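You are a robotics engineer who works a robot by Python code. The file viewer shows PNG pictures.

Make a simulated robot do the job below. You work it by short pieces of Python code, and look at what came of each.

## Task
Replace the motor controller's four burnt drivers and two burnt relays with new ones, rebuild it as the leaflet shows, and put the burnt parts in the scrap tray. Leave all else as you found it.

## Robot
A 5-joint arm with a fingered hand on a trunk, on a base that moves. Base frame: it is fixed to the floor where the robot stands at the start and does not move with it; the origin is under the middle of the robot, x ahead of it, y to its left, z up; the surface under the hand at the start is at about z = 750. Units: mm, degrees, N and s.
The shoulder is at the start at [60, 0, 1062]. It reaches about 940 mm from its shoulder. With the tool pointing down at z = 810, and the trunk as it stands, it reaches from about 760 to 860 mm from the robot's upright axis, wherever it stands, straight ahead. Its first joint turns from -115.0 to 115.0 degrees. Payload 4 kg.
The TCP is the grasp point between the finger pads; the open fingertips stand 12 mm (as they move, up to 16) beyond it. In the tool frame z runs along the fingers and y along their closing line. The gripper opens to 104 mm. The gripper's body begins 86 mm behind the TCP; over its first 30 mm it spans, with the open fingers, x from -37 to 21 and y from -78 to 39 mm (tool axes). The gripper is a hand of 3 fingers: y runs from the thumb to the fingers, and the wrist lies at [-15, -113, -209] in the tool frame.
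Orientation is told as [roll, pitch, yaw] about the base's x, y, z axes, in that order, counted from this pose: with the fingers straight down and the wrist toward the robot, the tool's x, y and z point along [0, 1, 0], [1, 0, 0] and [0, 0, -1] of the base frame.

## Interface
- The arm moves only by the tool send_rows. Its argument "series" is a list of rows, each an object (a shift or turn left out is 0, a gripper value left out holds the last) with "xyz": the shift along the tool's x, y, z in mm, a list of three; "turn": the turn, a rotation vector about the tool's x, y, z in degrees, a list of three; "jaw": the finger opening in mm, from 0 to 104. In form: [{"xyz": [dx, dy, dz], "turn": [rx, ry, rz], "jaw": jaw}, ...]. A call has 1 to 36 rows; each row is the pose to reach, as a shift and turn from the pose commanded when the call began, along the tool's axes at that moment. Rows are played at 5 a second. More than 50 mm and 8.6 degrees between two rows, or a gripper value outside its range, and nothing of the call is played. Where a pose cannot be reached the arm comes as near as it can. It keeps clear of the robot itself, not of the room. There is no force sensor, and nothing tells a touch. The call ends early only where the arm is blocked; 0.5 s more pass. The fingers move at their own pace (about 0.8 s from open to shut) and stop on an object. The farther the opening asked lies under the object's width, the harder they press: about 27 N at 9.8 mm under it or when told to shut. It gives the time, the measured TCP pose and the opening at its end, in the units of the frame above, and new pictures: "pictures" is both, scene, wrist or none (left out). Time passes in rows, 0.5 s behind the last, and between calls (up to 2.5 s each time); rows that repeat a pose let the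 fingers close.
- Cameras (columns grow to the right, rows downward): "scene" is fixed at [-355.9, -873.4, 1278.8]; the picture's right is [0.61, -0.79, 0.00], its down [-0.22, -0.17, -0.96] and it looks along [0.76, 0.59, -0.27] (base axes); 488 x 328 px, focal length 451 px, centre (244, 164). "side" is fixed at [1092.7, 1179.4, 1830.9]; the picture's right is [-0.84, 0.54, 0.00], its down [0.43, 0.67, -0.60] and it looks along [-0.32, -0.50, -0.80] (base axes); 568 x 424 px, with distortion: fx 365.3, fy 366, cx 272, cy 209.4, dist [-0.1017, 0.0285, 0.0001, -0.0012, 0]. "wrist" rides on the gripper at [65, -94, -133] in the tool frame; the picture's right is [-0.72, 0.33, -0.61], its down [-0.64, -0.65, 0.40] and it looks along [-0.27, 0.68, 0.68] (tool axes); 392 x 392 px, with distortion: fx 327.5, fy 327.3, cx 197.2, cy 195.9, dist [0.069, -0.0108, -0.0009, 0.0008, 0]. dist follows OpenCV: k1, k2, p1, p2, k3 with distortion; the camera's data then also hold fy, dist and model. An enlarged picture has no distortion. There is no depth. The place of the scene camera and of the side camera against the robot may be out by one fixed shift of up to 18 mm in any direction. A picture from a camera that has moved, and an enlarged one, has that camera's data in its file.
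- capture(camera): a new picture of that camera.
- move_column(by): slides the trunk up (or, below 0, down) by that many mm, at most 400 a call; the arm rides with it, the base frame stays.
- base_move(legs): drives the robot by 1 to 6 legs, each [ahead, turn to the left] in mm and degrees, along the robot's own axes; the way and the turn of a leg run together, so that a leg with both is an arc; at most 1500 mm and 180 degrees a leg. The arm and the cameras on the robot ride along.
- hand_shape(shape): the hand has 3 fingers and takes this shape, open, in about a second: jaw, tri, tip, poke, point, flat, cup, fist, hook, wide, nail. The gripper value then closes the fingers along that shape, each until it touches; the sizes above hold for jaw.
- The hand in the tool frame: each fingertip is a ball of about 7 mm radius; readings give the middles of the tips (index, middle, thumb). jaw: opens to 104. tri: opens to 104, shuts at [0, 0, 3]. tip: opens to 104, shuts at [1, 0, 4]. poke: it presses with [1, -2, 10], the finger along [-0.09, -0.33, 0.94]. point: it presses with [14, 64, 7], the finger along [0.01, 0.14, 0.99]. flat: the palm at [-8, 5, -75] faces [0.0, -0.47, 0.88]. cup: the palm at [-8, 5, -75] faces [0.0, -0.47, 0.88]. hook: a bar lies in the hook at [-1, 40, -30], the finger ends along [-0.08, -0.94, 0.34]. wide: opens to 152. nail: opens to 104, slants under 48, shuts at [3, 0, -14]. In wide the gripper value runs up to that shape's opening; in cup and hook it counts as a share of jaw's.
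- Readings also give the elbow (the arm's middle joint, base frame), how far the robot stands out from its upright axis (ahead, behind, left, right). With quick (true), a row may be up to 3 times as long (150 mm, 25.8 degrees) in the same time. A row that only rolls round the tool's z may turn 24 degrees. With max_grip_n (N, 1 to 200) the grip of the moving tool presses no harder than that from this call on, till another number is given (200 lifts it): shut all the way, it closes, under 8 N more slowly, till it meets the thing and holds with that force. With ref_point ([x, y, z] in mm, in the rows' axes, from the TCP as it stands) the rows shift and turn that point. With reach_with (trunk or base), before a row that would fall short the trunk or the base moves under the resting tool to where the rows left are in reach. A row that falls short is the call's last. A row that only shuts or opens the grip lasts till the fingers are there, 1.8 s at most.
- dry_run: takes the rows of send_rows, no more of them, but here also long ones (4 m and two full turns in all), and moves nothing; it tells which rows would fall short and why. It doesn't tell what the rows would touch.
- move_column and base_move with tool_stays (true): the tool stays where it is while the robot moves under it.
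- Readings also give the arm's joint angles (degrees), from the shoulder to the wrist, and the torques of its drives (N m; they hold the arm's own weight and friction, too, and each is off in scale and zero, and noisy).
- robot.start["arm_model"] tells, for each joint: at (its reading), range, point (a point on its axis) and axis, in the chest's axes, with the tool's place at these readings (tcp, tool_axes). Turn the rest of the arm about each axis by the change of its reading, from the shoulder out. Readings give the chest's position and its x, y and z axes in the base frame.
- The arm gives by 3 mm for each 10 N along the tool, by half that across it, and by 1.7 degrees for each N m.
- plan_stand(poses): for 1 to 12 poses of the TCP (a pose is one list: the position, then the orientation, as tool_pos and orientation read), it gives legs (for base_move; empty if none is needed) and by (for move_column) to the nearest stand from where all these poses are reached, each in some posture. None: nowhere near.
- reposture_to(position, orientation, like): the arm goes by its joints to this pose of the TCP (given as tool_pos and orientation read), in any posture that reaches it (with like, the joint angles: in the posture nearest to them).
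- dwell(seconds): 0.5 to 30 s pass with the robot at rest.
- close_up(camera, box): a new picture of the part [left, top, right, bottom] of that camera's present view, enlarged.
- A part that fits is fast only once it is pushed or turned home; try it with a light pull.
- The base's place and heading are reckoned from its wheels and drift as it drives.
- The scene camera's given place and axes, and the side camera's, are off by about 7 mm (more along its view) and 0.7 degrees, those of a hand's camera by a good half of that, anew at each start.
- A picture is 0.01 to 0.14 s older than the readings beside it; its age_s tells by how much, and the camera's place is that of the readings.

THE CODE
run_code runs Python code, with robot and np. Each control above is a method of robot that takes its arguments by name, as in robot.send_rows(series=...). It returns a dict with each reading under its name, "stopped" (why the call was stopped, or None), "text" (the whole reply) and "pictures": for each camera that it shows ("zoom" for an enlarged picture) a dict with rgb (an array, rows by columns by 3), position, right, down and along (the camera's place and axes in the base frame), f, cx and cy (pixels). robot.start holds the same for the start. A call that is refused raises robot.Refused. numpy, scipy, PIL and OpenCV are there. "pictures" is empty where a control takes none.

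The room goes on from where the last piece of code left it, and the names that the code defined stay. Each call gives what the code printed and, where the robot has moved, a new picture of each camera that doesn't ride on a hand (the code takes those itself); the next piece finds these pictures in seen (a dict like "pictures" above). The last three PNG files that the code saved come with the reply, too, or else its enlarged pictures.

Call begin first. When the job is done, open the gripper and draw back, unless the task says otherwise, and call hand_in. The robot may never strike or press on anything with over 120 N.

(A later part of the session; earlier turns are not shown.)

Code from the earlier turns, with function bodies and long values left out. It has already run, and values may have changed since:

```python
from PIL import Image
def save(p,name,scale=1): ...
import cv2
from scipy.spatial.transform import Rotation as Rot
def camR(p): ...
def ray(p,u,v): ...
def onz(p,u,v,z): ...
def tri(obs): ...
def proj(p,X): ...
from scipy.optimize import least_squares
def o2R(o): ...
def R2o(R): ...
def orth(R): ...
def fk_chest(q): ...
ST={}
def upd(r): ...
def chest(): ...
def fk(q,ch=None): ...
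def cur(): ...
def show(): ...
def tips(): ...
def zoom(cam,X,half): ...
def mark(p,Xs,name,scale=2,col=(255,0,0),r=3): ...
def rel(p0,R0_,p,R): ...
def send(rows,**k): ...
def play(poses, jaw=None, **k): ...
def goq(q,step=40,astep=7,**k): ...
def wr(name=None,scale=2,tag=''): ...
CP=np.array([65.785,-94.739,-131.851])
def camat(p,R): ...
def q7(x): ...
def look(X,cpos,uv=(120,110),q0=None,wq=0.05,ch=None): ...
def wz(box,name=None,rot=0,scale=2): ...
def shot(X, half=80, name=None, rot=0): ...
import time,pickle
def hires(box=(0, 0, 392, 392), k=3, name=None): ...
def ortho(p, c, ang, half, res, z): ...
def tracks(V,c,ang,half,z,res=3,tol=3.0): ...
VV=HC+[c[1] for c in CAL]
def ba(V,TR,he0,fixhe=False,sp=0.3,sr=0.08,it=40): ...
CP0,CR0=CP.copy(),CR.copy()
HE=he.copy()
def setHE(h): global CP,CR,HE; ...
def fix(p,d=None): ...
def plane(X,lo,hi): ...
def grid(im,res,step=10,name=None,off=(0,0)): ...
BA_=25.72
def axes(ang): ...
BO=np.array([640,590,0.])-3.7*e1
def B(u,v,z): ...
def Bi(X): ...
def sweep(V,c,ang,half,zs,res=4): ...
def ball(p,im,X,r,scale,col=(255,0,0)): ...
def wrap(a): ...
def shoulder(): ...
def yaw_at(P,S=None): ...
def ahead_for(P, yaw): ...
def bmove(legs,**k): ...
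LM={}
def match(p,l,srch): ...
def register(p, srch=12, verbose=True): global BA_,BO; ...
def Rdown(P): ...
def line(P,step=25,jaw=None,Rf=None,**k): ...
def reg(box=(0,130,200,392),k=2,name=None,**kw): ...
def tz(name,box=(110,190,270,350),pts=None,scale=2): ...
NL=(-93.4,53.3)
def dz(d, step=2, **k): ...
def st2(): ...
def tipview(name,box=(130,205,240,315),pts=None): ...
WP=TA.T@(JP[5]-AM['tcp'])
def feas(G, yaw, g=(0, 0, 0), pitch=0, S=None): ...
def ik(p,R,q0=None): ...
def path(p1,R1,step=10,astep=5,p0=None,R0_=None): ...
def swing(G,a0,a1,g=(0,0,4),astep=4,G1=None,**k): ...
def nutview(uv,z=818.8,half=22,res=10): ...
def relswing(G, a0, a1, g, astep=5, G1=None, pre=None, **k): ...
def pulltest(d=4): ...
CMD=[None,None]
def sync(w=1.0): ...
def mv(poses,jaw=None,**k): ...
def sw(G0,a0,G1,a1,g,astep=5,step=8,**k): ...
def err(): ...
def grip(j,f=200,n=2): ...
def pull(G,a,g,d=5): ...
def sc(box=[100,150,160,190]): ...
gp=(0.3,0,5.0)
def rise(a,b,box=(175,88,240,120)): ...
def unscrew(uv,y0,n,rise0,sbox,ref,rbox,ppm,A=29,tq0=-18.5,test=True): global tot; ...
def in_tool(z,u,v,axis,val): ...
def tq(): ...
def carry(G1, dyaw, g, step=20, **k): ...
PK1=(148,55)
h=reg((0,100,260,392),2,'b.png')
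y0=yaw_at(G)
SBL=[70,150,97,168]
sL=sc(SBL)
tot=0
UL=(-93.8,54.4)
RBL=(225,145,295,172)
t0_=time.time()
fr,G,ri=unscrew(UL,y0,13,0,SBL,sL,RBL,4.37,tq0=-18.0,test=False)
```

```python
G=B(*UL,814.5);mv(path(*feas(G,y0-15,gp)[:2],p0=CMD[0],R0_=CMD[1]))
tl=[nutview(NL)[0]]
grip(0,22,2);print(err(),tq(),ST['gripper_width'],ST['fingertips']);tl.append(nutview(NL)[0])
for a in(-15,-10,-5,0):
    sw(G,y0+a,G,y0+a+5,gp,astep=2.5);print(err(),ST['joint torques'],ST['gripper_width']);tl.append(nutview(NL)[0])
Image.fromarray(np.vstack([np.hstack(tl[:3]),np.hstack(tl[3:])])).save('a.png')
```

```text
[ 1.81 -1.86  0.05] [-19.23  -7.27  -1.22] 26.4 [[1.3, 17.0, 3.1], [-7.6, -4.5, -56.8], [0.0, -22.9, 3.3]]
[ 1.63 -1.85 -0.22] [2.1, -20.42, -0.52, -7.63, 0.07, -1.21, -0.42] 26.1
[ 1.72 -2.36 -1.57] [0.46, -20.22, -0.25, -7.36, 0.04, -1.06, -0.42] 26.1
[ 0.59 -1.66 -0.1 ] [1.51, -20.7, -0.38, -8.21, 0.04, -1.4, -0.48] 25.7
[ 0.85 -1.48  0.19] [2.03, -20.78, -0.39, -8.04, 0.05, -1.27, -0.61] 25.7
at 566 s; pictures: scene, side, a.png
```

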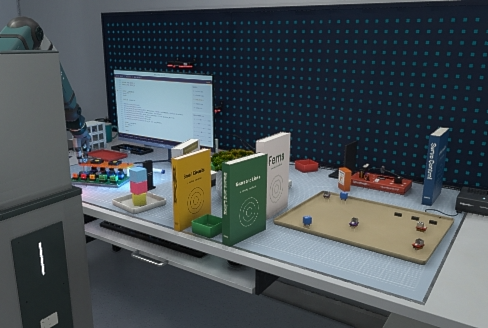

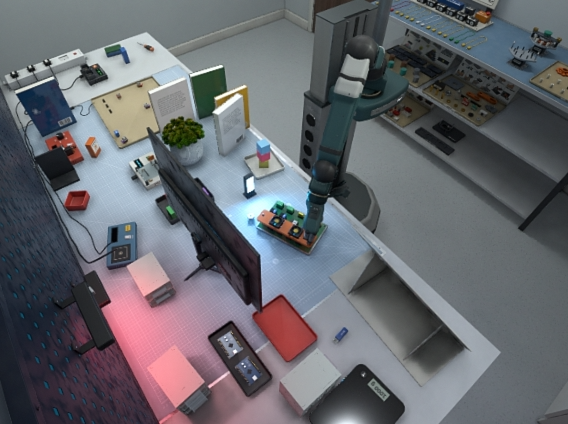

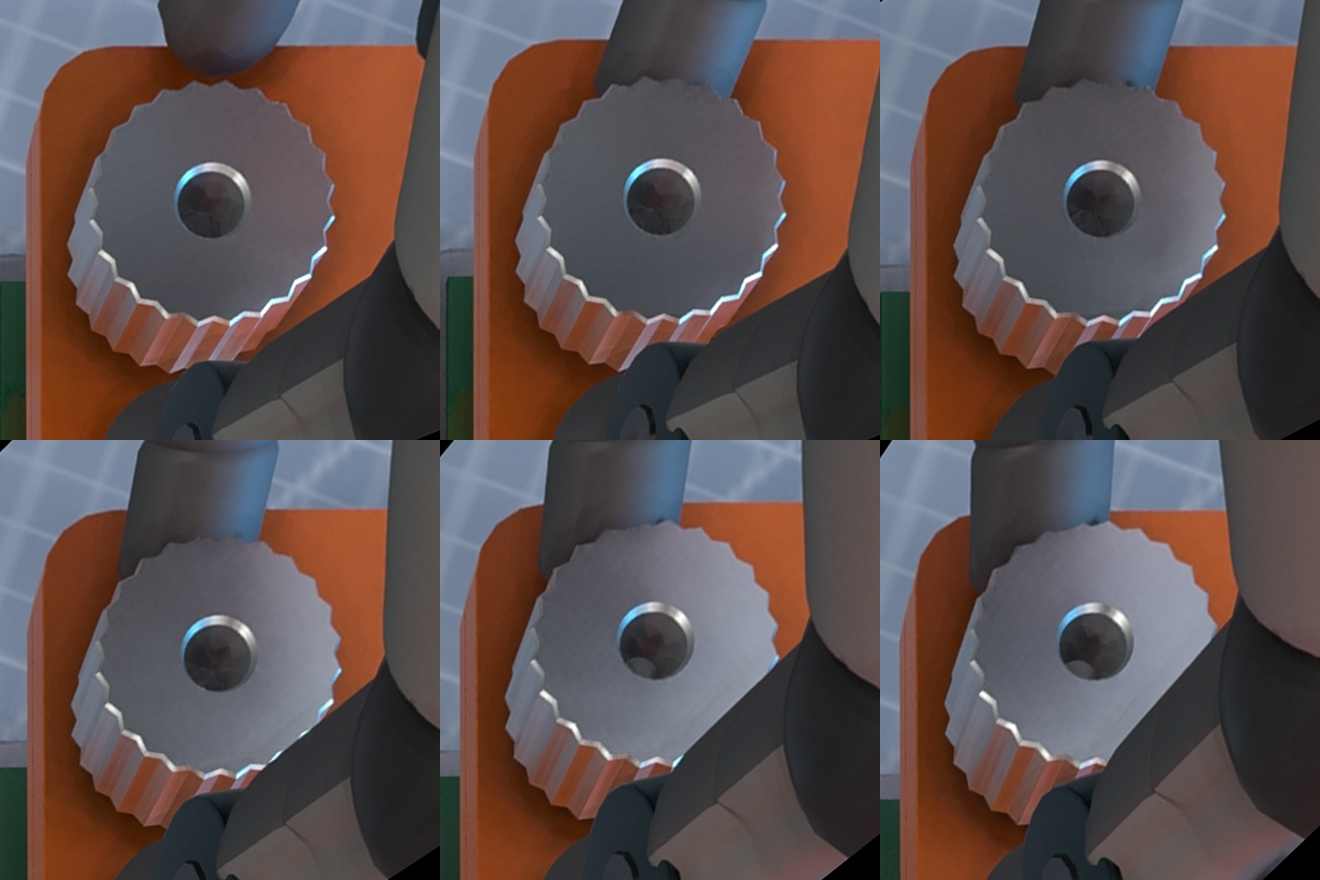

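```python
grip(38);G=B(*UL,817.2);carry(G+[0,0,6],0,gp);sync(.6);carry(G,-15,gp);print(err(),tq())
tl=[nutview(NL)[0]]
grip(0,12,2);print(err(),tq(),ST['gripper_width'],ST['fingertips']);tl.append(nutview(NL)[0])
for a in(-15,-10,-5,0):
    sw(G,y0+a,G,y0+a+5,gp,astep=2.5);print(err(),ST['joint torques'],ST['gripper_width']);tl.append(nutview(NL)[0])
Image.fromarray(np.vstack([np.hstack(tl[:3]),np.hstack(tl[3:])])).save('a.png')
```

```text
[0.06 1.79 0.25] [-18.71  -5.22  -0.5 ]
[-0.12  1.88 -0.05] [-19.    -5.24  -0.49] 22.6 [[0.0, 15.4, 3.2], [-8.7, -4.3, -53.6], [0.0, -18.7, 2.3]]
[ 0.37  0.11 -1.02] [1.6, -18.78, -0.5, -5.62, 0.05, -0.72, -0.33] 22.2
[ 0.5  -0.09 -0.97] [0.3, -19.14, -0.28, -5.59, 0.04, -0.48, -0.32] 23.4
[-0.17 -0.28 -0.4 ] [-0.21, -18.49, -0.44, -5.36, 0.03, -0.45, -0.23] 22.0
[-0.36 -0.33 -0.51] [-0.72, -19.24, -0.44, -5.45, 0.05, -0.65, -0.29] 21.3
at 575 s; pictures: scene, side, a.png
```

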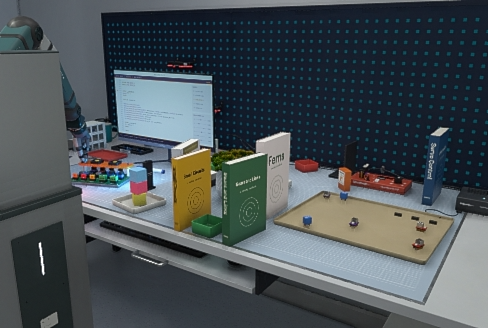

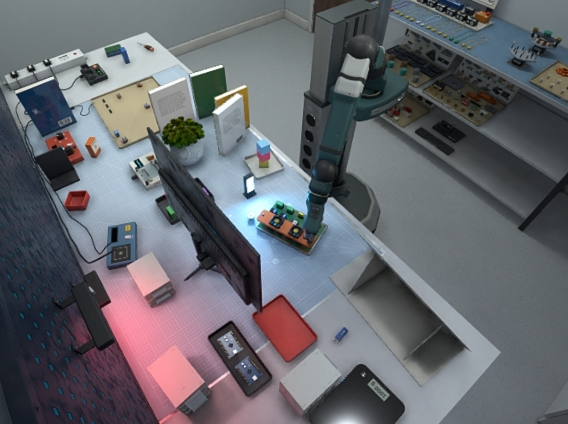

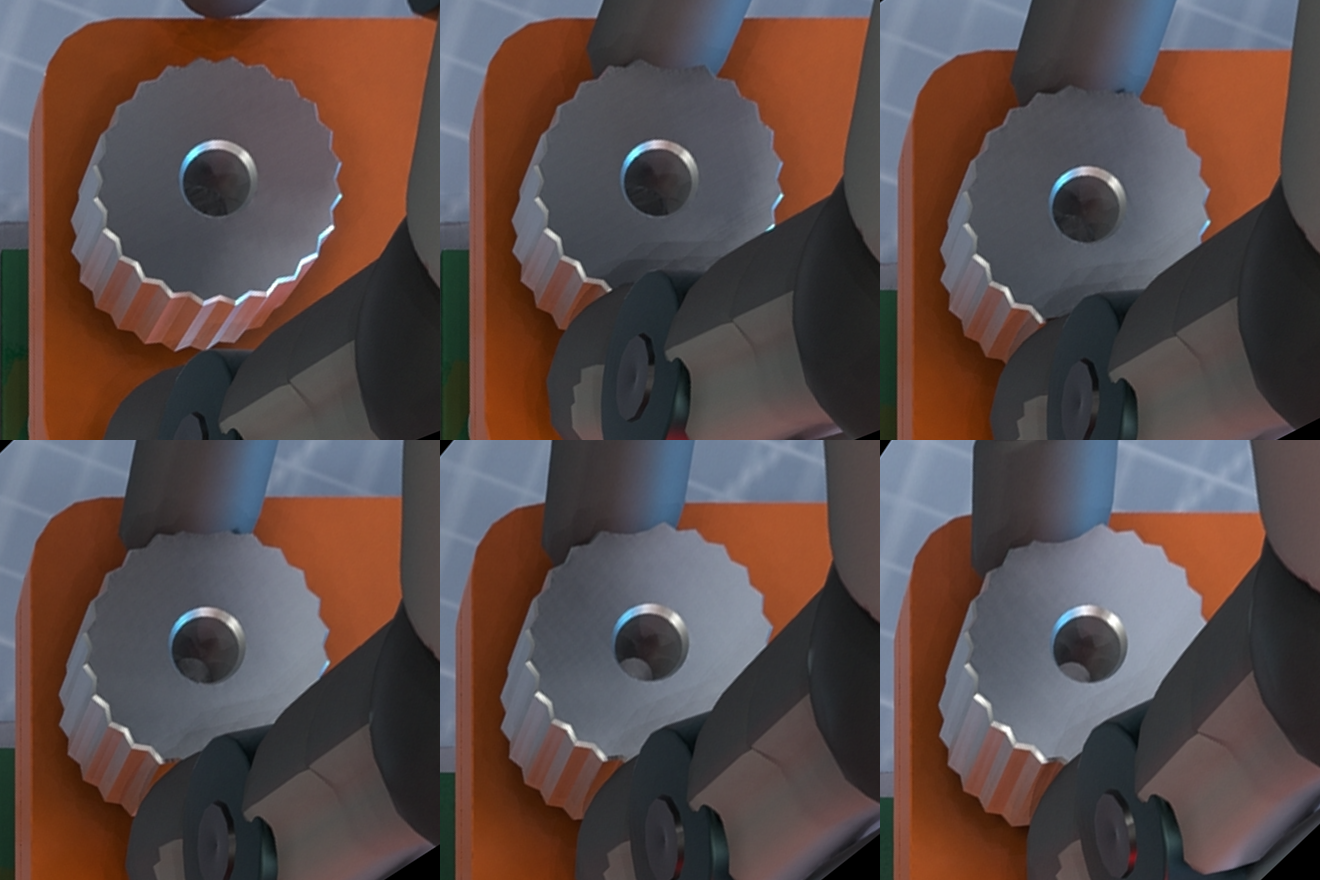

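```python
ZG=816.8
def unscrew(uv,y0,n,rise0,sbox,ref,rbox,ppm,A=29,tq0=-18.5,test=True,every=1):
    global tot
    ri=rise0
    for k in range(n):
        G=B(*uv,ZG+ri);mv(path(*feas(G,y0-A,gp)[:2],p0=CMD[0],R0_=CMD[1]))
        grip(0,11,1);w=ST['gripper_width'];sw(G,y0-A,G+[0,0,1],y0+A,gp,astep=5.6);tot+=2*A
        t0=ST['joint torques'][1];t1=t0;e=err()
        if test:
            for d in (4,6.5):
                if t1>tq0-2.0: mv([feas(G+[0,0,d],y0+A,gp)[:2]]);t1=ST['joint torques'][1];e=err()
            if t1>tq0-2.0:
                print('maybe free',k,t0,t1,e,ST['gripper_width']);return True,G,ri
            mv([feas(G+[0,0,1],y0+A,gp)[:2]])
        grip(36,n=1);sw(G+[0,0,1],y0+A,G,y0-A,gp,astep=5.6)
        if k%every==every-1:
            s=sc(sbox);r_=rise(ref,s,rbox);ri=-r_[1]/ppm if r_[2]>.7 else ri
            print(k,tot,'w',w,'tq',t0,t1,'rise %.1f'%ri,r_,e)
            if abs(r_[0])>4 or r_[2]<.7: print('odd');break
    return False,G,ri
sw(G,y0+5,G,y0+29,gp);grip(36);sw(G,y0+29,G,y0-29,gp);tot=44
RBL=(222,143,296,166)
fr,G,ri=unscrew(UL,y0,15,0,SBL,sL,RBL,4.37,tq0=-18.3,test=False,every=3)
Image.fromarray(np.hstack([sc(SBL),cv2.resize(nutview(NL)[0],(328,328))])).save('a.png')
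```

```text
2 218 w 22.9 tq -18.28 -18.28 rise 0.0 (0, 0, 0.95) [ 1.65  0.53 -0.84]
5 392 w 19.3 tq -18.21 -18.21 rise 0.0 (0, 0, 0.94) [ 1.96  0.93 -0.74]
8 566 w 17.3 tq -17.86 -17.86 rise 0.0 (0, 0, 0.96) [ 3.88  1.65 -1.24]
11 740 w 21.1 tq -16.86 -16.86 rise 0.0 (0, 0, 0.96) [ 2.35  1.96 -0.64]
14 914 w 19.8 tq -18.43 -18.43 rise 0.0 (0, 0, 0.96) [3.88 1.21 1.16]
at 708 s; pictures: scene, side, a.png
```

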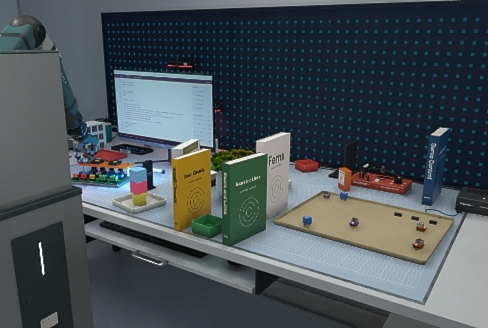

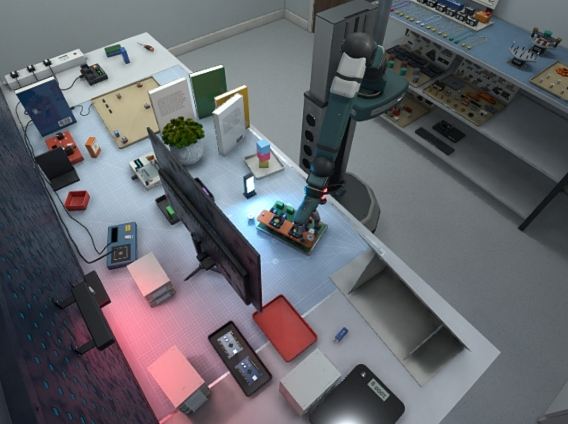

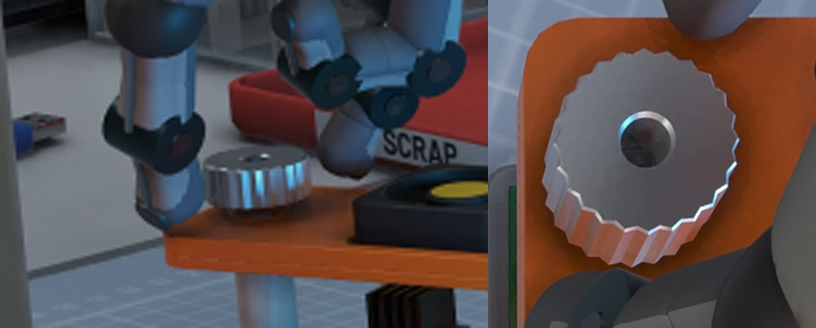

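```python
def nutphase(im,res=10):
    g=cv2.GaussianBlur(im.astype('f4').mean(2),(0,0),1);gx=cv2.Sobel(g,cv2.CV_32F,1,0);gy=cv2.Sobel(g,cv2.CV_32F,0,1);m=np.sqrt(np.hypot(gx,gy))
    Y,X=np.mgrid[-45:46,-45:46];r=np.hypot(X,Y);k=(np.exp(-((r-3.7*res)/1.5)**2)-.5*np.exp(-((r-4.3*res)/2)**2)).astype('f4')
    c=cv2.filter2D(m,-1,k);h=im.shape[0]//2;c=c[h-60:h+60,h-60:h+60];y,x=np.unravel_index(c.argmax(),c.shape);x+=h-60;y+=h-60
    a=np.radians(np.arange(0,360,.5));rr=np.arange(11.2*res,12.0*res,1.)
    P=cv2.remap(im.astype('f4'),(x+np.outer(rr,np.cos(a))).astype('f4'),(y-np.outer(rr,np.sin(a))).astype('f4'),cv2.INTER_LINEAR)
    top=cv2.remap(im.astype('f4'),(x+10.2*res*np.cos(a))[None].astype('f4'),(y-10.2*res*np.sin(a))[None].astype('f4'),cv2.INTER_LINEAR)
    d=np.linalg.norm(P-top,axis=2).mean(0);from scipy.ndimage import uniform_filter1d as uf
    d=(d-uf(d,30,mode='wrap'))/(uf(d,30,mode='wrap')+4);zc=(d*np.exp(1j*24*a)).mean()
    return ((x-h)/res,-(y-h)/res),np.degrees(np.angle(zc))/24%15,abs(zc)
G=B(*UL,ZG);carry(G+[0,0,8],0,gp);sync();carry(G,-29,gp);print(err())
def ph(tag):
    im=nutview(NL)[0];c,p_,a_=nutphase(im);print(tag,'c',np.array(c),'phase %.1f (%.2f)'%(p_,a_),'err',err(),'w',ST['gripper_width'],'roll tq',ST['joint torques'][6]);return im
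tl=[ph('open')];grip(0,11,1);tl.append(ph('grip'))
aa=np.linspace(-29,29,11)
for i in range(10):
    sw(G,y0+aa[i],G,y0+aa[i+1],gp,astep=6);im=ph('%.0f'%aa[i+1])
    if i in(4,9):tl.append(im)
grip(36,n=1);tl.append(ph('open'));sw(G,y0+29,G,y0-29,gp,astep=5.6);tl.append(ph('back'))
Image.fromarray(np.vstack([np.hstack(tl[:3]),np.hstack(tl[3:])])).save('a.png')
```

```text
[-2.8   1.31  0.41]
open c [-1.1  3.9] phase 8.8 (0.37) err [-2.8   1.31  0.41] w 38.8 roll tq -0.29
grip c [-1.  4.] phase 8.9 (0.23) err [-2.66  1.36  0.11] w 22.6 roll tq -0.27
-23 c [0.3 1.6] phase 9.5 (0.25) err [-0.74 -0.98  0.42] w 21.2 roll tq -0.3
-17 c [0.2 1.3] phase 9.8 (0.21) err [-0.7  -1.17  0.49] w 21.0 roll tq -0.23
-12 c [-1.   1.1] phase 9.4 (0.20) err [-2.49 -0.27 -0.51] w 21.1 roll tq -0.42
-6 c [-0.2  2.2] phase 9.4 (0.25) err [-2.76 -0.05  0.23] w 21.2 roll tq -0.52
0 c [-0.1  2. ] phase 9.4 (0.16) err [-2.36 -0.2   0.3 ] w 21.1 roll tq -0.58
6 c [-0.4  0.4] phase 10.0 (0.15) err [-2.04 -1.13 -0.41] w 21.1 roll tq -0.76
12 c [-0.5  1.5] phase 9.1 (0.13) err [-2.6  -1.    0.41] w 21.1 roll tq -0.6
17 c [-0.8  1.5] phase 10.1 (0.15) err [-1.96 -1.07  0.46] w 20.6 roll tq -0.43
23 c [-0.8  1.6] phase 9.5 (0.14) err [-3.04 -1.56 -0.36] w 20.5 roll tq -0.58
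29 c [-1.2  2.5] phase 8.8 (0.07) err [-2.86 -0.93 -0.14] w 20.8 roll tq -0.65
open c [-1.5 -0.7] phase 9.3 (0.23) err [-2.28  0.01 -1.44] w 38.1 roll tq -0.26
back c [-0.7  2.6] phase 9.4 (0.38) err [-2.3   0.28  0.51] w 38.6 roll tq -0.29
at 723 s; pictures: scene, side, a.png
```

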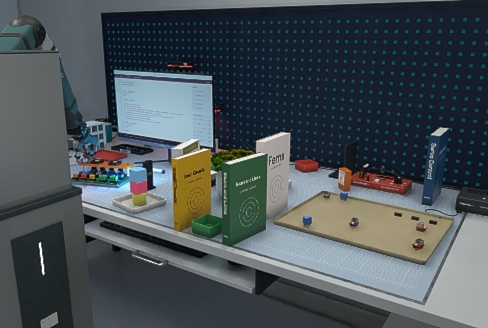

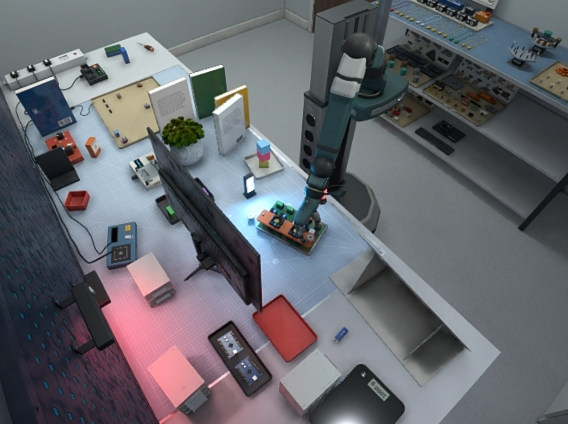

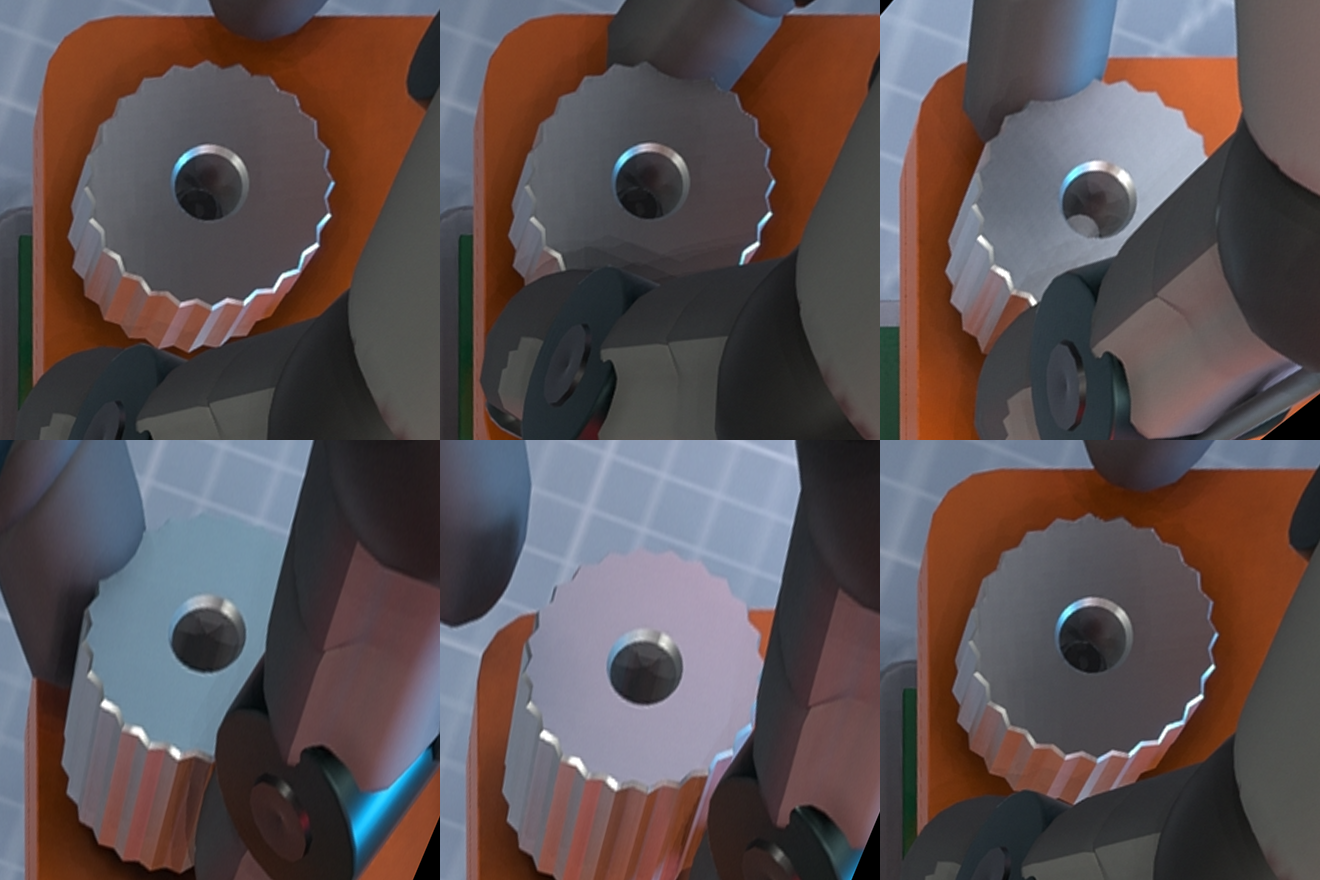

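```python
carry(G+[0,0,30],0,gp);carry(B(-30,20,960),0,gp,25);sync()
def look2(X,dist,tilt,r7,uv=(110,170)):
    def f(x):
        q=q7([x[0],x[1],x[2],180-tilt-x[1]-x[2],r7]);p,R=fk(q);c=camat(p,R);u=proj(c,X)[0]
        return np.r_[(u-uv)*.3,np.linalg.norm(c['position']-X)-dist]
    s=least_squares(f,[70,30,100],bounds=([20,-15,5],[110,120,142]));x=s.x;q=q7([x[0],x[1],x[2],180-tilt-x[1]-x[2],r7]);p,R=fk(q)
    print('q',q,'tcp',p,'cam',p+R@CP,'uv',proj(camat(p,R),X)[0],'tipz',(p+np.array(ST['fingertips'])@R.T)[:,2].min());return q
X0=B(0,10,775);v3=[]
for dist,tilt,r7,uv in[(330,55,0,(90,240)),(330,62,-50,(70,250)),(330,45,40,(100,200)),(310,-20,0,(120,110)),(310,-25,70,(120,110)),(310,-15,-60,(110,130))]:
    v3.append(look2(X0,dist,tilt,r7,uv))
```

```text
q [ 73.25  22.28   0.   140.98   0.   -38.26   0.  ] tcp [556.77 540.   906.76] cam [ 415.29  548.01 1003.37] uv [ 90. 240.] tipz 895.3698806552939
q [ 58.44  32.35   0.    95.52   0.    -9.87 -50.  ] tcp [ 693.88  762.81 1037.32] cam [ 538.75  698.63 1072.36] uv [ 70. 250.] tipz 1030.4077130678272
q [ 76.57  23.3    0.   142.     0.   -30.3   40.  ] tcp [537.87 524.2  884.33] cam [ 447.63  538.61 1029.46] uv [100.54 202.65] tipz 880.9003510820427
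q [78.88 67.42  0.   37.19  0.   95.4   0.  ] tcp [663.06 525.8  933.17] cam [ 700.84  605.56 1080.23] uv [120. 110.] tipz 910.1627104169081
q [70.19 58.29  0.   51.4   0.   95.31 70.  ] tcp [609.42 620.93 947.78] cam [ 712.98  690.71 1065.34] uv [120. 110.] tipz 928.5394296519814
q [ 75.45  80.99   0.    12.29   0.   101.72 -60.  ] tcp [701.93 536.58 913.55] cam [ 679.48  568.36 1080.58] uv [171.61 133.97] tipz 893.8566226082049
at 726 s; pictures: scene, side
```

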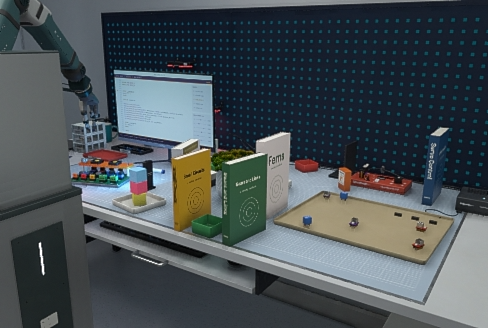

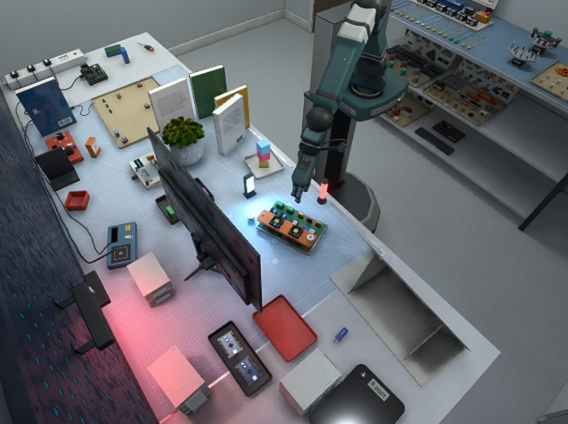

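```python
upd(robot.move_column(by=40));H3=[]
def lmobs(p,srch=6):
    p=fix(p);ob=[(l,match(p,l,srch)) for n,l in LM.items()];ob=[(l['p'],m[0]) for l,m in ob if m]
    return np.array([o[0] for o in ob]),np.array([o[1] for o in ob])
def boardbox(m=8):
    p,R=cur();uv=proj(camat(p,R),[B(u,v,770) for u in(-95,95) for v in(-58,40)])
    return (max(0,int(uv[:,0].min()-m)),max(0,int(uv[:,1].min()-m)),min(392,int(uv[:,0].max()+m)),min(392,int(uv[:,1].max()+m)))
qs=[v3[1],v3[0],v3[2],v3[3],v3[4],v3[5]]
for q in qs:
    goq(q,30,6);upd(robot.dwell(seconds=.5));h=hires(boardbox(),2.6);L,U=lmobs(h);H3.append((h,L,U));print(len(L),ST['tool_pos'])
    q2=q+[.7,.5,0,-.7,0,1,2];goq(q2);upd(robot.dwell(seconds=.5));h=hires(boardbox(),2.6);L,U=lmobs(h);H3.append((h,L,U));print(len(L))
goq([72,25,0,105,0,13,0]);show()
```

```text
0 [695.7, 761.7, 1075.6]
0
10 [556.0, 541.8, 944.2]
10
14 [536.7, 523.2, 920.5]
13
7 [662.3, 526.3, 970.2]
6
2 [612.3, 621.3, 985.5]
2
11 [701.2, 534.3, 951.0]
11
t 757.6 pos [655.6, 597.1, 1036.4] ori [-0.4, -0.1, 25.3] w 38.6 q [72.1, 25.3, 0.0, 104.5, 0.0, 13.2, -0.5] base [136.4, 273.0, 97.2] chest [136.2, 277.1, 1152.8] stop None
at 758 s; pictures: scene, side, 834_zoom.png, 837_zoom.png, 838_zoom.png
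```

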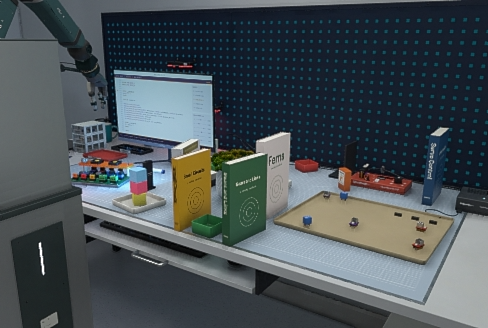

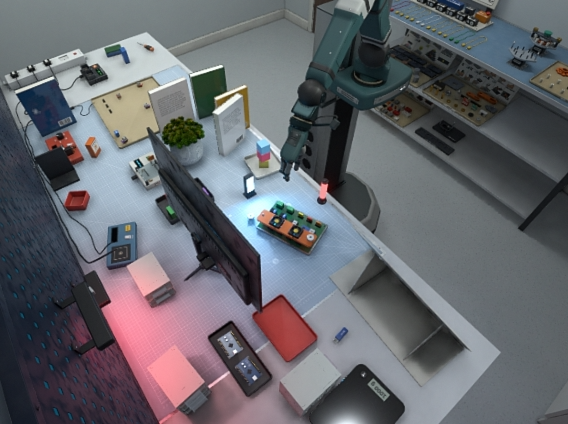

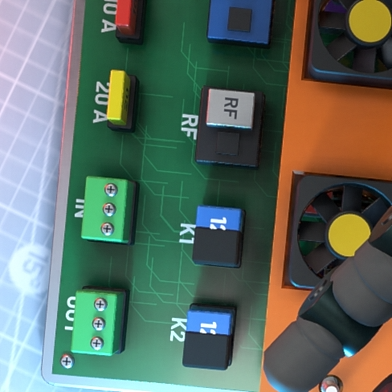

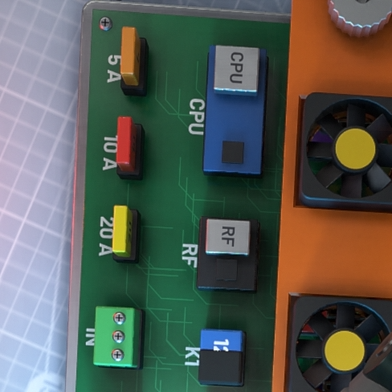

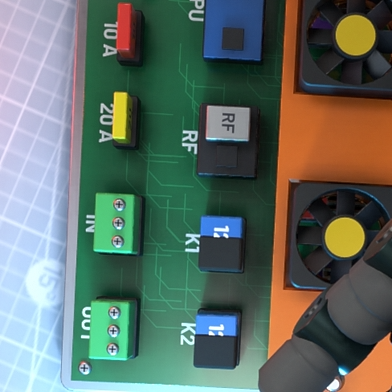

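```python
cur_pose=(BO.copy(),BA_)
e1_,e2_=axes(26);BO=np.array([640,590,0.])-3.7*e1_;BA_=25.72;old_pose=(BO.copy(),BA_)
H1=[(p,*lmobs(p,4)) for p in VV]
BO,BA_=cur_pose
sets=[(0,h) for h in H1 if len(h[1])>=5]+[(1,h) for h in H3 if len(h[1])>=5];print([len(s[1][1]) for s in sets])
def resid(x,sp=.55,sr=.08):
    he=x[:7];out=[];D=x[16:].reshape(-1,6)
    for (g,(p,L,U)),d in zip(sets,D):
        bo,ba=(old_pose,cur_pose)[g];b=x[7+3*g:10+3*g];e1,e2=axes(ba+b[2])
        X=bo+[b[0],b[1],0]+np.outer(L[:,0],e1)+np.outer(L[:,1],e2)+np.outer(L[:,2]+x[13]+(L[:,0]*x[14]+L[:,1]*x[15])/1000,[0,0,1])
        P,R=p['tool'];R=R@Rot.from_rotvec(np.radians(d[3:])).as_matrix();M=R@CR0@Rot.from_rotvec(np.radians(he[3:6])).as_matrix()
        q=dict(position=P+d[:3]+R@(CP0+he[:3]),right=M[:,0],down=M[:,1],along=M[:,2],f=p['f']*(1+he[6]/100),cx=p['cx'],cy=p['cy'])
        e=(proj(q,X)-U)/p['f']*320/.12;e=e/(1+(e**2).sum(1,keepdims=True)/4)**.25;out+=[e.ravel(),d[:3]/sp,d[3:]/sr]
    return np.r_[np.concatenate(out),he/[5,5,5,.5,.5,.5,.1],x[14:16]/2]
x0=np.r_[HE,np.zeros(9+6*len(sets))];sol=least_squares(resid,x0);x=sol.x
cov=np.linalg.inv(sol.jac.T@sol.jac);print(x[:16]);print(np.sqrt(np.diag(cov))[:16]);print(x[16:].reshape(-1,6))
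```

```text
[17, 13, 17, 16, 12, 17, 13, 16, 17, 17, 13, 17, 10, 10, 14, 13, 7, 6, 11, 11]
[-2.41  2.81 -0.81 -0.21  0.54 -0.19  0.04 -0.61 -0.36  0.23 -0.57 -0.5   0.19  2.47  0.17  0.57]
[0.29 0.35 0.38 0.05 0.04 0.08 0.08 0.2  0.2  0.09 0.26 0.26 0.09 0.36 0.76 0.89]
[[ 0.49  0.02 -0.35  0.02  0.03  0.09]
 [ 0.21 -0.66  0.1   0.01  0.01 -0.05]
 [-0.1   0.56 -0.27 -0.05  0.01  0.01]
 [ 0.7   0.6   0.59 -0.07  0.04 -0.  ]
 [-0.28  0.18 -0.06  0.03 -0.02 -0.04]
 [-0.09  0.39 -0.67  0.06 -0.01  0.01]
 [-0.09 -1.04  0.3  -0.09  0.03  0.03]
 [-0.68  1.18 -0.12  0.04  0.01 -0.1 ]
 [ 0.25 -0.58 -0.6   0.01 -0.14 -0.05]
 [-0.67 -0.31  0.15  0.   -0.05  0.01]
 [-0.46 -0.26  0.08  0.03  0.01  0.06]
 [ 0.73 -0.08 -0.1   0.04  0.01  0.11]
 [ 0.13 -0.04  0.05 -0.05 -0.    0.01]
 [-0.25 -0.94 -0.62  0.04 -0.04 -0.01]
 [ 0.93  0.26  0.47 -0.06  0.07 -0.  ]
 [-0.88  0.2   0.04  0.06 -0.03 -0.04]
 [-0.39  0.33  0.68  0.03  0.06 -0.02]
 [-0.13  0.04  0.23  0.    0.02 -0.  ]
 [ 0.15  0.59 -0.04 -0.08  0.09  0.06]
 [ 0.44 -0.45  0.15  0.02 -0.11 -0.09]]
at 758 s; pictures: none, as the robot has not moved
```

```python
setHE(x[:7]);BZ=x[13];BO=BO+[x[10],x[11],0];BA_+=x[12];ZM=751.2
upd(robot.move_column(by=-50));sync();carry(B(-40,0,905),0,gp,25);sync();h=reg((0,100,260,392),2)
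def nutview(uv,z=821.3,half=22,res=10):
    zz=fix(shot(B(*uv,z-3),55));return ortho(zz,B(*uv,0),BA_,(half,half),res,z)[0],zz
def ph(tag,uv=NL,z=821.3):
    im=nutview(uv,z)[0];c,p_,a_=nutphase(im);print(tag,'c',np.array(c),'phase %.1f (%.2f)'%(p_,a_),'err',err(),'c-err',np.array(c)-err()[:2],'w',ST['gripper_width'],'tq',np.array(ST['joint torques'])[[1,6]]);return im
G=B(*NL,817.0);y0=yaw_at(G);carry(G+[0,0,25],0,gp);sync(.5);carry(G+[0,0,10],0,gp);sync(.4);ph('h');carry(G,-15,gp,5);sync(.3);tl=[ph('open')]
grip(0,24,2);tl.append(ph('grip'))
aa=np.linspace(-15,15,7)
for i in range(6):
    sw(G,y0+aa[i],G,y0+aa[i+1],gp,astep=2.5);im=ph('%.0f'%aa[i+1])
    if i>1:tl.append(im)
Image.fromarray(np.vstack([np.hstack(tl[:3]),np.hstack(tl[3:])])).save('a.png')
```

```text
reg n=8 err med 0.03 max 0.04 BO [638.79 599.84] ang 26.48 dz/tilt [ 0.08 -0.04 -0.  ] TCP in board [-39.67  -1.46 911.08] rel ori [0.36 0.42 2.92]
h c [-0.4  0.3] phase 9.4 (0.29) err [-0.4   0.32  0.18] c-err [ 0.   -0.02] w 38.6 tq [-19.2   -0.28]
open c [0.  0.4] phase 9.4 (0.36) err [-0.4   0.08 -0.74] c-err [0.4  0.32] w 38.6 tq [-18.32  -0.29]
grip c [0.1 0.3] phase 10.1 (0.23) err [-0.08 -0.42 -1.04] c-err [0.18 0.72] w 19.4 tq [-18.73  -0.27]
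-10 c [ 0.6 -0.8] phase 10.1 (0.17) err [ 1.4  -1.4  -1.22] c-err [-0.8  0.6] w 19.0 tq [-19.68  -0.28]
-5 c [ 0.6 -0.8] phase 10.6 (0.23) err [ 2.07 -1.64 -1.17] c-err [-1.47  0.84] w 18.7 tq [-19.59  -0.37]
0 c [-0.3 -0.9] phase 10.8 (0.23) err [ 2.24 -1.25 -1.  ] c-err [-2.54  0.35] w 18.3 tq [-20.73  -0.23]
5 c [-0.3 -1. ] phase 13.6 (0.24) err [ 2.81 -1.34 -1.01] c-err [-3.11  0.34] w 18.3 tq [-20.65  -0.23]
10 c [-0.7  0.5] phase 10.5 (0.21) err [ 1.5  0.9 -0.9] c-err [-2.2 -0.4] w 18.7 tq [-20.26  -0.11]
15 c [-1.6 -0.9] phase 10.4 (0.18) err [ 2.    0.83 -1.77] c-err [-3.6  -1.73] w 18.4 tq [-20.15  -0.09]
at 770 s; pictures: scene, side, a.png
```

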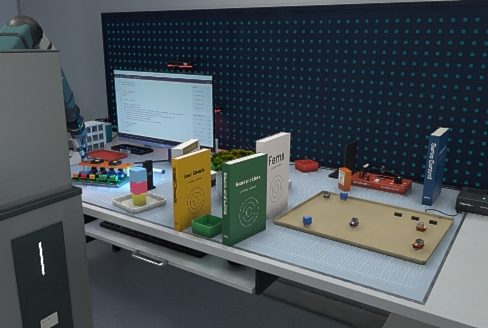

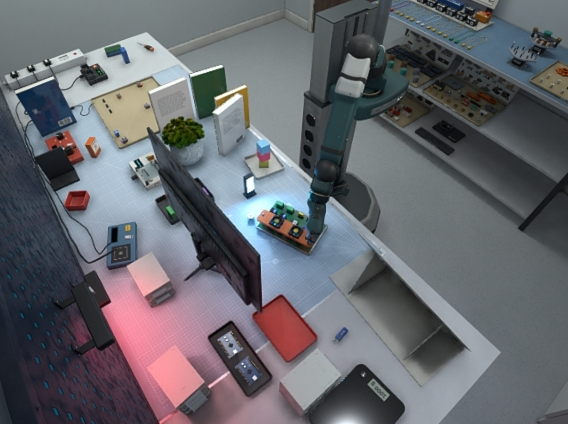

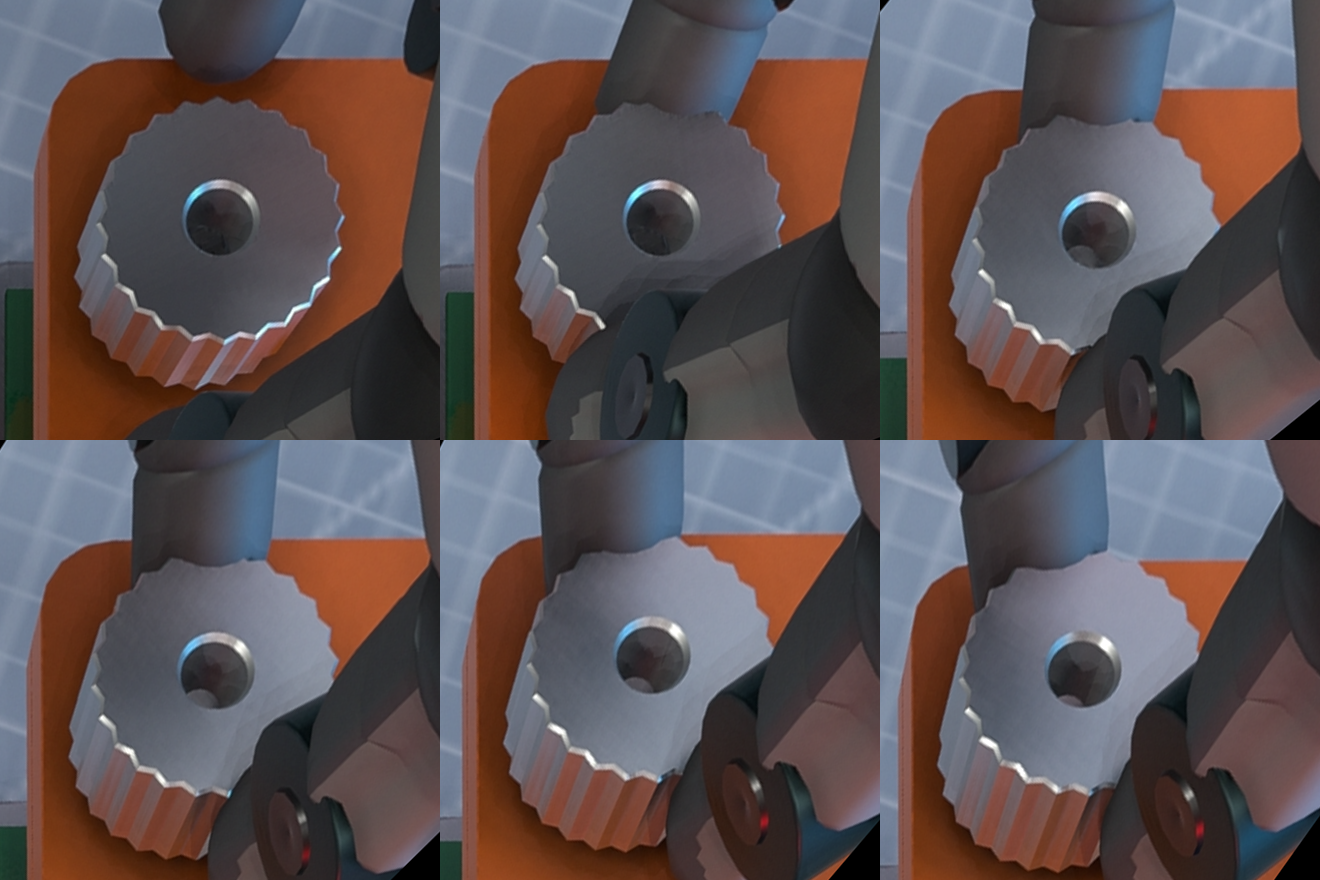

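```python
aa=np.linspace(15,30,6);tl=[]
for i in range(5):
    sw(G,y0+aa[i],G,y0+aa[i+1],gp,astep=3);tl.append(ph('%.0f'%aa[i+1]))
print(ST['fingertips'])
grip(36,n=1);sw(G,y0+30,G,y0-15,gp,astep=5.6);tl.append(ph('back'));print(rise(sL,sc(SBL),RBL))
Image.fromarray(np.vstack([np.hstack(tl[:3]),np.hstack(tl[3:])])).save('a.png')
```

```text
18 c [-1.7 -0.9] phase 10.2 (0.20) err [ 2.3   1.21 -1.74] c-err [-4.   -2.11] w 18.4 tq [-19.73  -0.11]
21 c [-1.7 -0.2] phase 10.7 (0.22) err [ 2.86  1.93 -1.1 ] c-err [-4.56 -2.13] w 18.4 tq [-18.54  -0.04]
24 c [-1.7 -0.2] phase 11.0 (0.16) err [ 3.42  2.   -0.65] c-err [-5.12 -2.2 ] w 18.3 tq [-19.52  -0.04]
27 c [-1.6 -0.2] phase 12.8 (0.13) err [ 3.33  2.4  -0.69] c-err [-4.93 -2.6 ] w 18.6 tq [-18.11  -0.05]
30 c [-1.7 -0.3] phase 3.0 (0.13) err [ 2.8   2.38 -0.91] c-err [-4.5  -2.68] w 18.6 tq [-18.12  -0.02]
[[-0.4, 16.4, 3.5], [-8.0, -2.9, -59.6], [0.0, -16.5, 1.8]]
back c [-0.3 -1.3] phase 3.6 (0.38) err [ 0.47 -2.31 -0.45] c-err [-0.77  1.01] w 37.0 tq [-18.01  -0.33]
(-1, 0, 0.94)
at 776 s; pictures: scene, side, a.png
```

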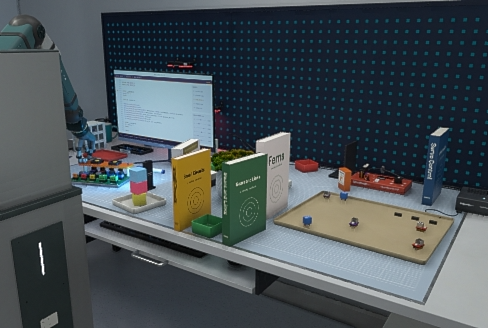

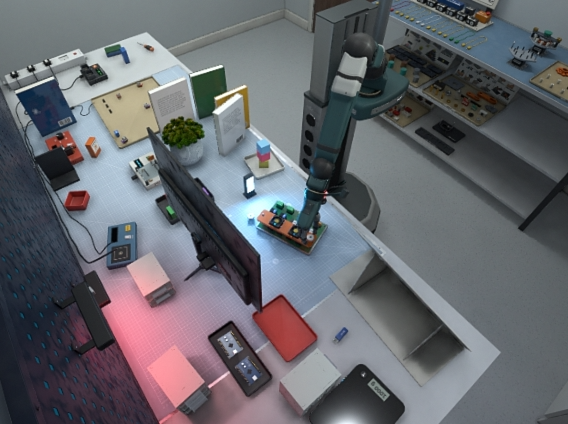

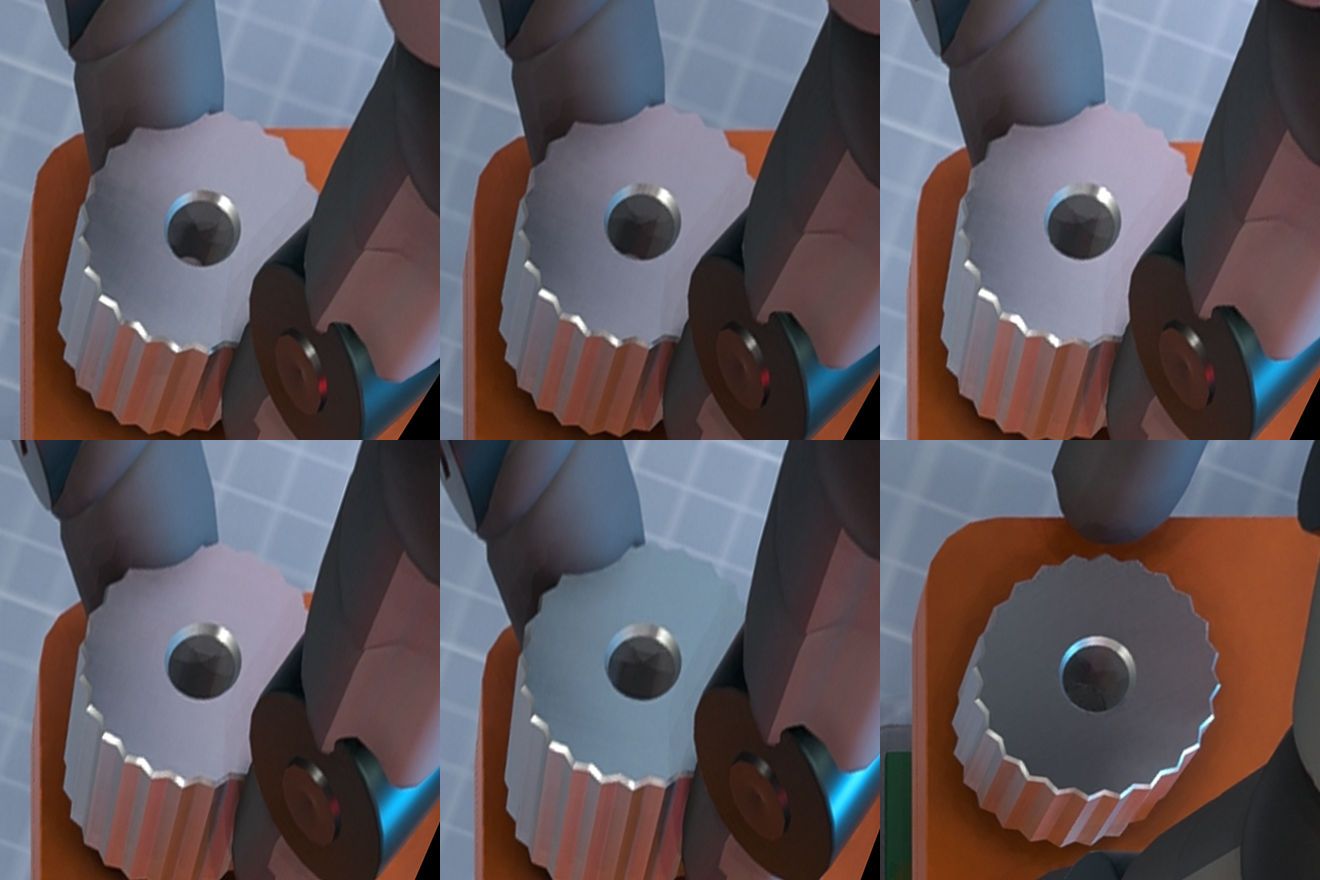

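```python
sync(.5);sw(G,y0-15,G,y0-25,gp);sync(.3);tl=[ph('open')]
grip(0,24,2);ph('grip')
aa=np.linspace(-25,20,10)
for i in range(9):
    sw(G,y0+aa[i],G,y0+aa[i+1],gp,astep=2.5);im=ph('%.0f'%aa[i+1])
grip(36,n=1);sw(G,y0+20,G,y0-25,gp,astep=5.6);tl.append(ph('back'));print(rise(sL,sc(SBL),RBL))
Image.fromarray(np.hstack(tl)).save('a.png')
```

```text
open c [-1.  -0.4] phase 3.8 (0.34) err [-0.51  0.52 -0.93] c-err [-0.49 -0.92] w 37.0 tq [-17.97  -0.25]
grip c [-1.  -0.5] phase 4.9 (0.20) err [-0.55  0.21 -1.43] c-err [-0.45 -0.71] w 17.3 tq [-18.47  -0.19]
-20 c [-1.6  0.4] phase 5.4 (0.20) err [-0.83  0.6  -1.36] c-err [-0.77 -0.2 ] w 17.3 tq [-18.87  -0.21]
-15 c [-0.2  0.6] phase 4.7 (0.17) err [ 1.27  0.65 -0.65] c-err [-1.47 -0.05] w 17.2 tq [-19.71  -0.23]
-10 c [-1.5  0.2] phase 11.9 (0.16) err [-0.84  0.17 -0.42] c-err [-0.66  0.03] w 17.0 tq [-19.76  -0.25]
-5 c [-1.  -0.5] phase 5.6 (0.22) err [-1.2  -0.35 -0.67] c-err [ 0.2  -0.15] w 16.8 tq [-19.19  -0.3 ]
0 c [-1.  -0.7] phase 12.0 (0.20) err [-1.56 -0.58 -0.6 ] c-err [ 0.56 -0.12] w 16.4 tq [-19.81  -0.3 ]
5 c [-0.4  0.9] phase 2.3 (0.14) err [-1.48  0.58  0.19] c-err [1.08 0.32] w 16.4 tq [-19.86  -0.29]
10 c [-0.4  0.9] phase 4.9 (0.17) err [-0.87  0.85  0.3 ] c-err [0.47 0.05] w 16.4 tq [-20.7   -0.34]
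15 c [-0.4  1. ] phase 10.6 (0.15) err [-1.17  0.73  0.33] c-err [0.77 0.27] w 16.4 tq [-19.58  -0.2 ]
20 c [-0.5  1. ] phase 1.5 (0.17) err [-1.3   0.8   0.49] c-err [0.8 0.2] w 16.4 tq [-20.17  -0.22]
back c [-0.9  1.5] phase 1.5 (0.38) err [-1.13  0.61  0.57] c-err [0.23 0.89] w 36.0 tq [-18.47  -0.28]
(-1, 0, 0.92)
at 792 s; pictures: scene, side, a.png
```

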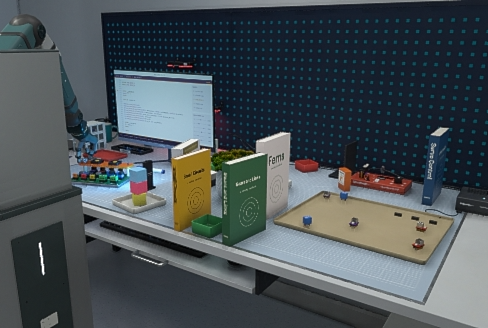

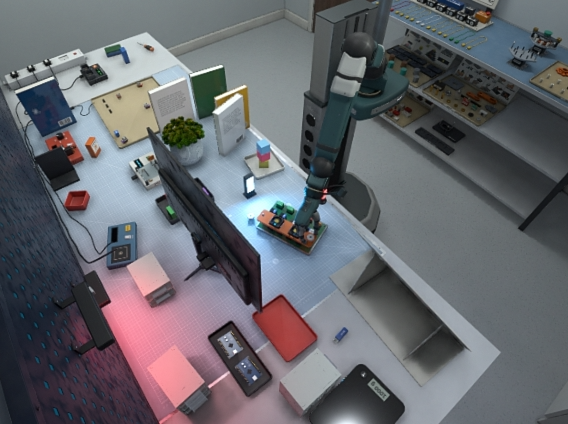

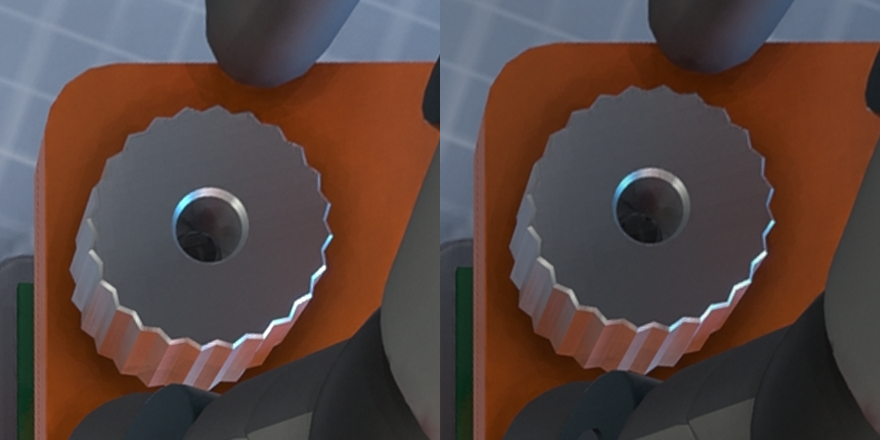

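```python
ZG=817.0
def unscrew(uv,y0,n,rise0,sbox,ref,rbox,ppm,A=29,tq0=-18.5,test=True,every=1,F=11):
    global tot
    ri=rise0
    for k in range(n):
        G=B(*uv,ZG+ri);mv(path(*feas(G,y0-A,gp)[:2],p0=CMD[0],R0_=CMD[1]));sync(.35)
        grip(0,F,1);w=ST['gripper_width'];sw(G,y0-A,G+[0,0,.5],y0+A,gp,astep=5.6);tot+=2*A
        t0=ST['joint torques'][1];t1=t0;e=err()
        if test:
            for d in (3.5,6):
                if t1>tq0-2.0: mv([feas(G+[0,0,d],y0+A,gp)[:2]]);t1=ST['joint torques'][1];e=err()
            if t1>tq0-2.0:
                print('maybe free',k,t0,t1,e,ST['gripper_width']);return True,G,ri
            mv([feas(G+[0,0,.5],y0+A,gp)[:2]])
        grip(36,n=1);sync(.25);sw(G+[0,0,.5],y0+A,G,y0-A,gp,astep=5.6)
        if k%every==every-1:
            s=sc(sbox);r_=rise(ref,s,rbox);ri=-r_[1]/ppm if r_[2]>.7 else ri
            print(k,tot,'w',w,'tq',t0,t1,'rise %.1f'%ri,r_,e)
            if abs(r_[0])>4 or r_[2]<.7: print('odd');break
    return False,G,ri
tot=60;UL=(-93.6,53.5)
fr,G,ri=unscrew(UL,y0,3,0,SBL,sL,RBL,4.37,tq0=-18.3,test=False,every=3,F=18)
fr,G,ri=unscrew(UL,y0,9,ri,SBL,sL,RBL,4.37,tq0=-18.3,test=False,every=3,F=12)
Image.fromarray(np.hstack([sc(SBL),cv2.resize(nutview(NL)[0],(328,328))])).save('a.png')
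```

```text
2 234 w 19.1 tq -18.34 -18.34 rise 0.5 (-1, -2, 0.89) [ 0.19  1.49 -0.14]
2 408 w 18.5 tq -17.77 -17.77 rise 0.9 (-1, -4, 0.85) [ 1.04 -0.39  1.2 ]
5 582 w 16.9 tq -17.84 -17.84 rise 1.1 (-1, -5, 0.85) [-0.08  0.05 -0.85]
8 756 w 20.8 tq -17.88 -17.88 rise 1.6 (-2, -7, 0.82) [-0.25  0.14 -0.88]
at 893 s; pictures: scene, side, a.png
```

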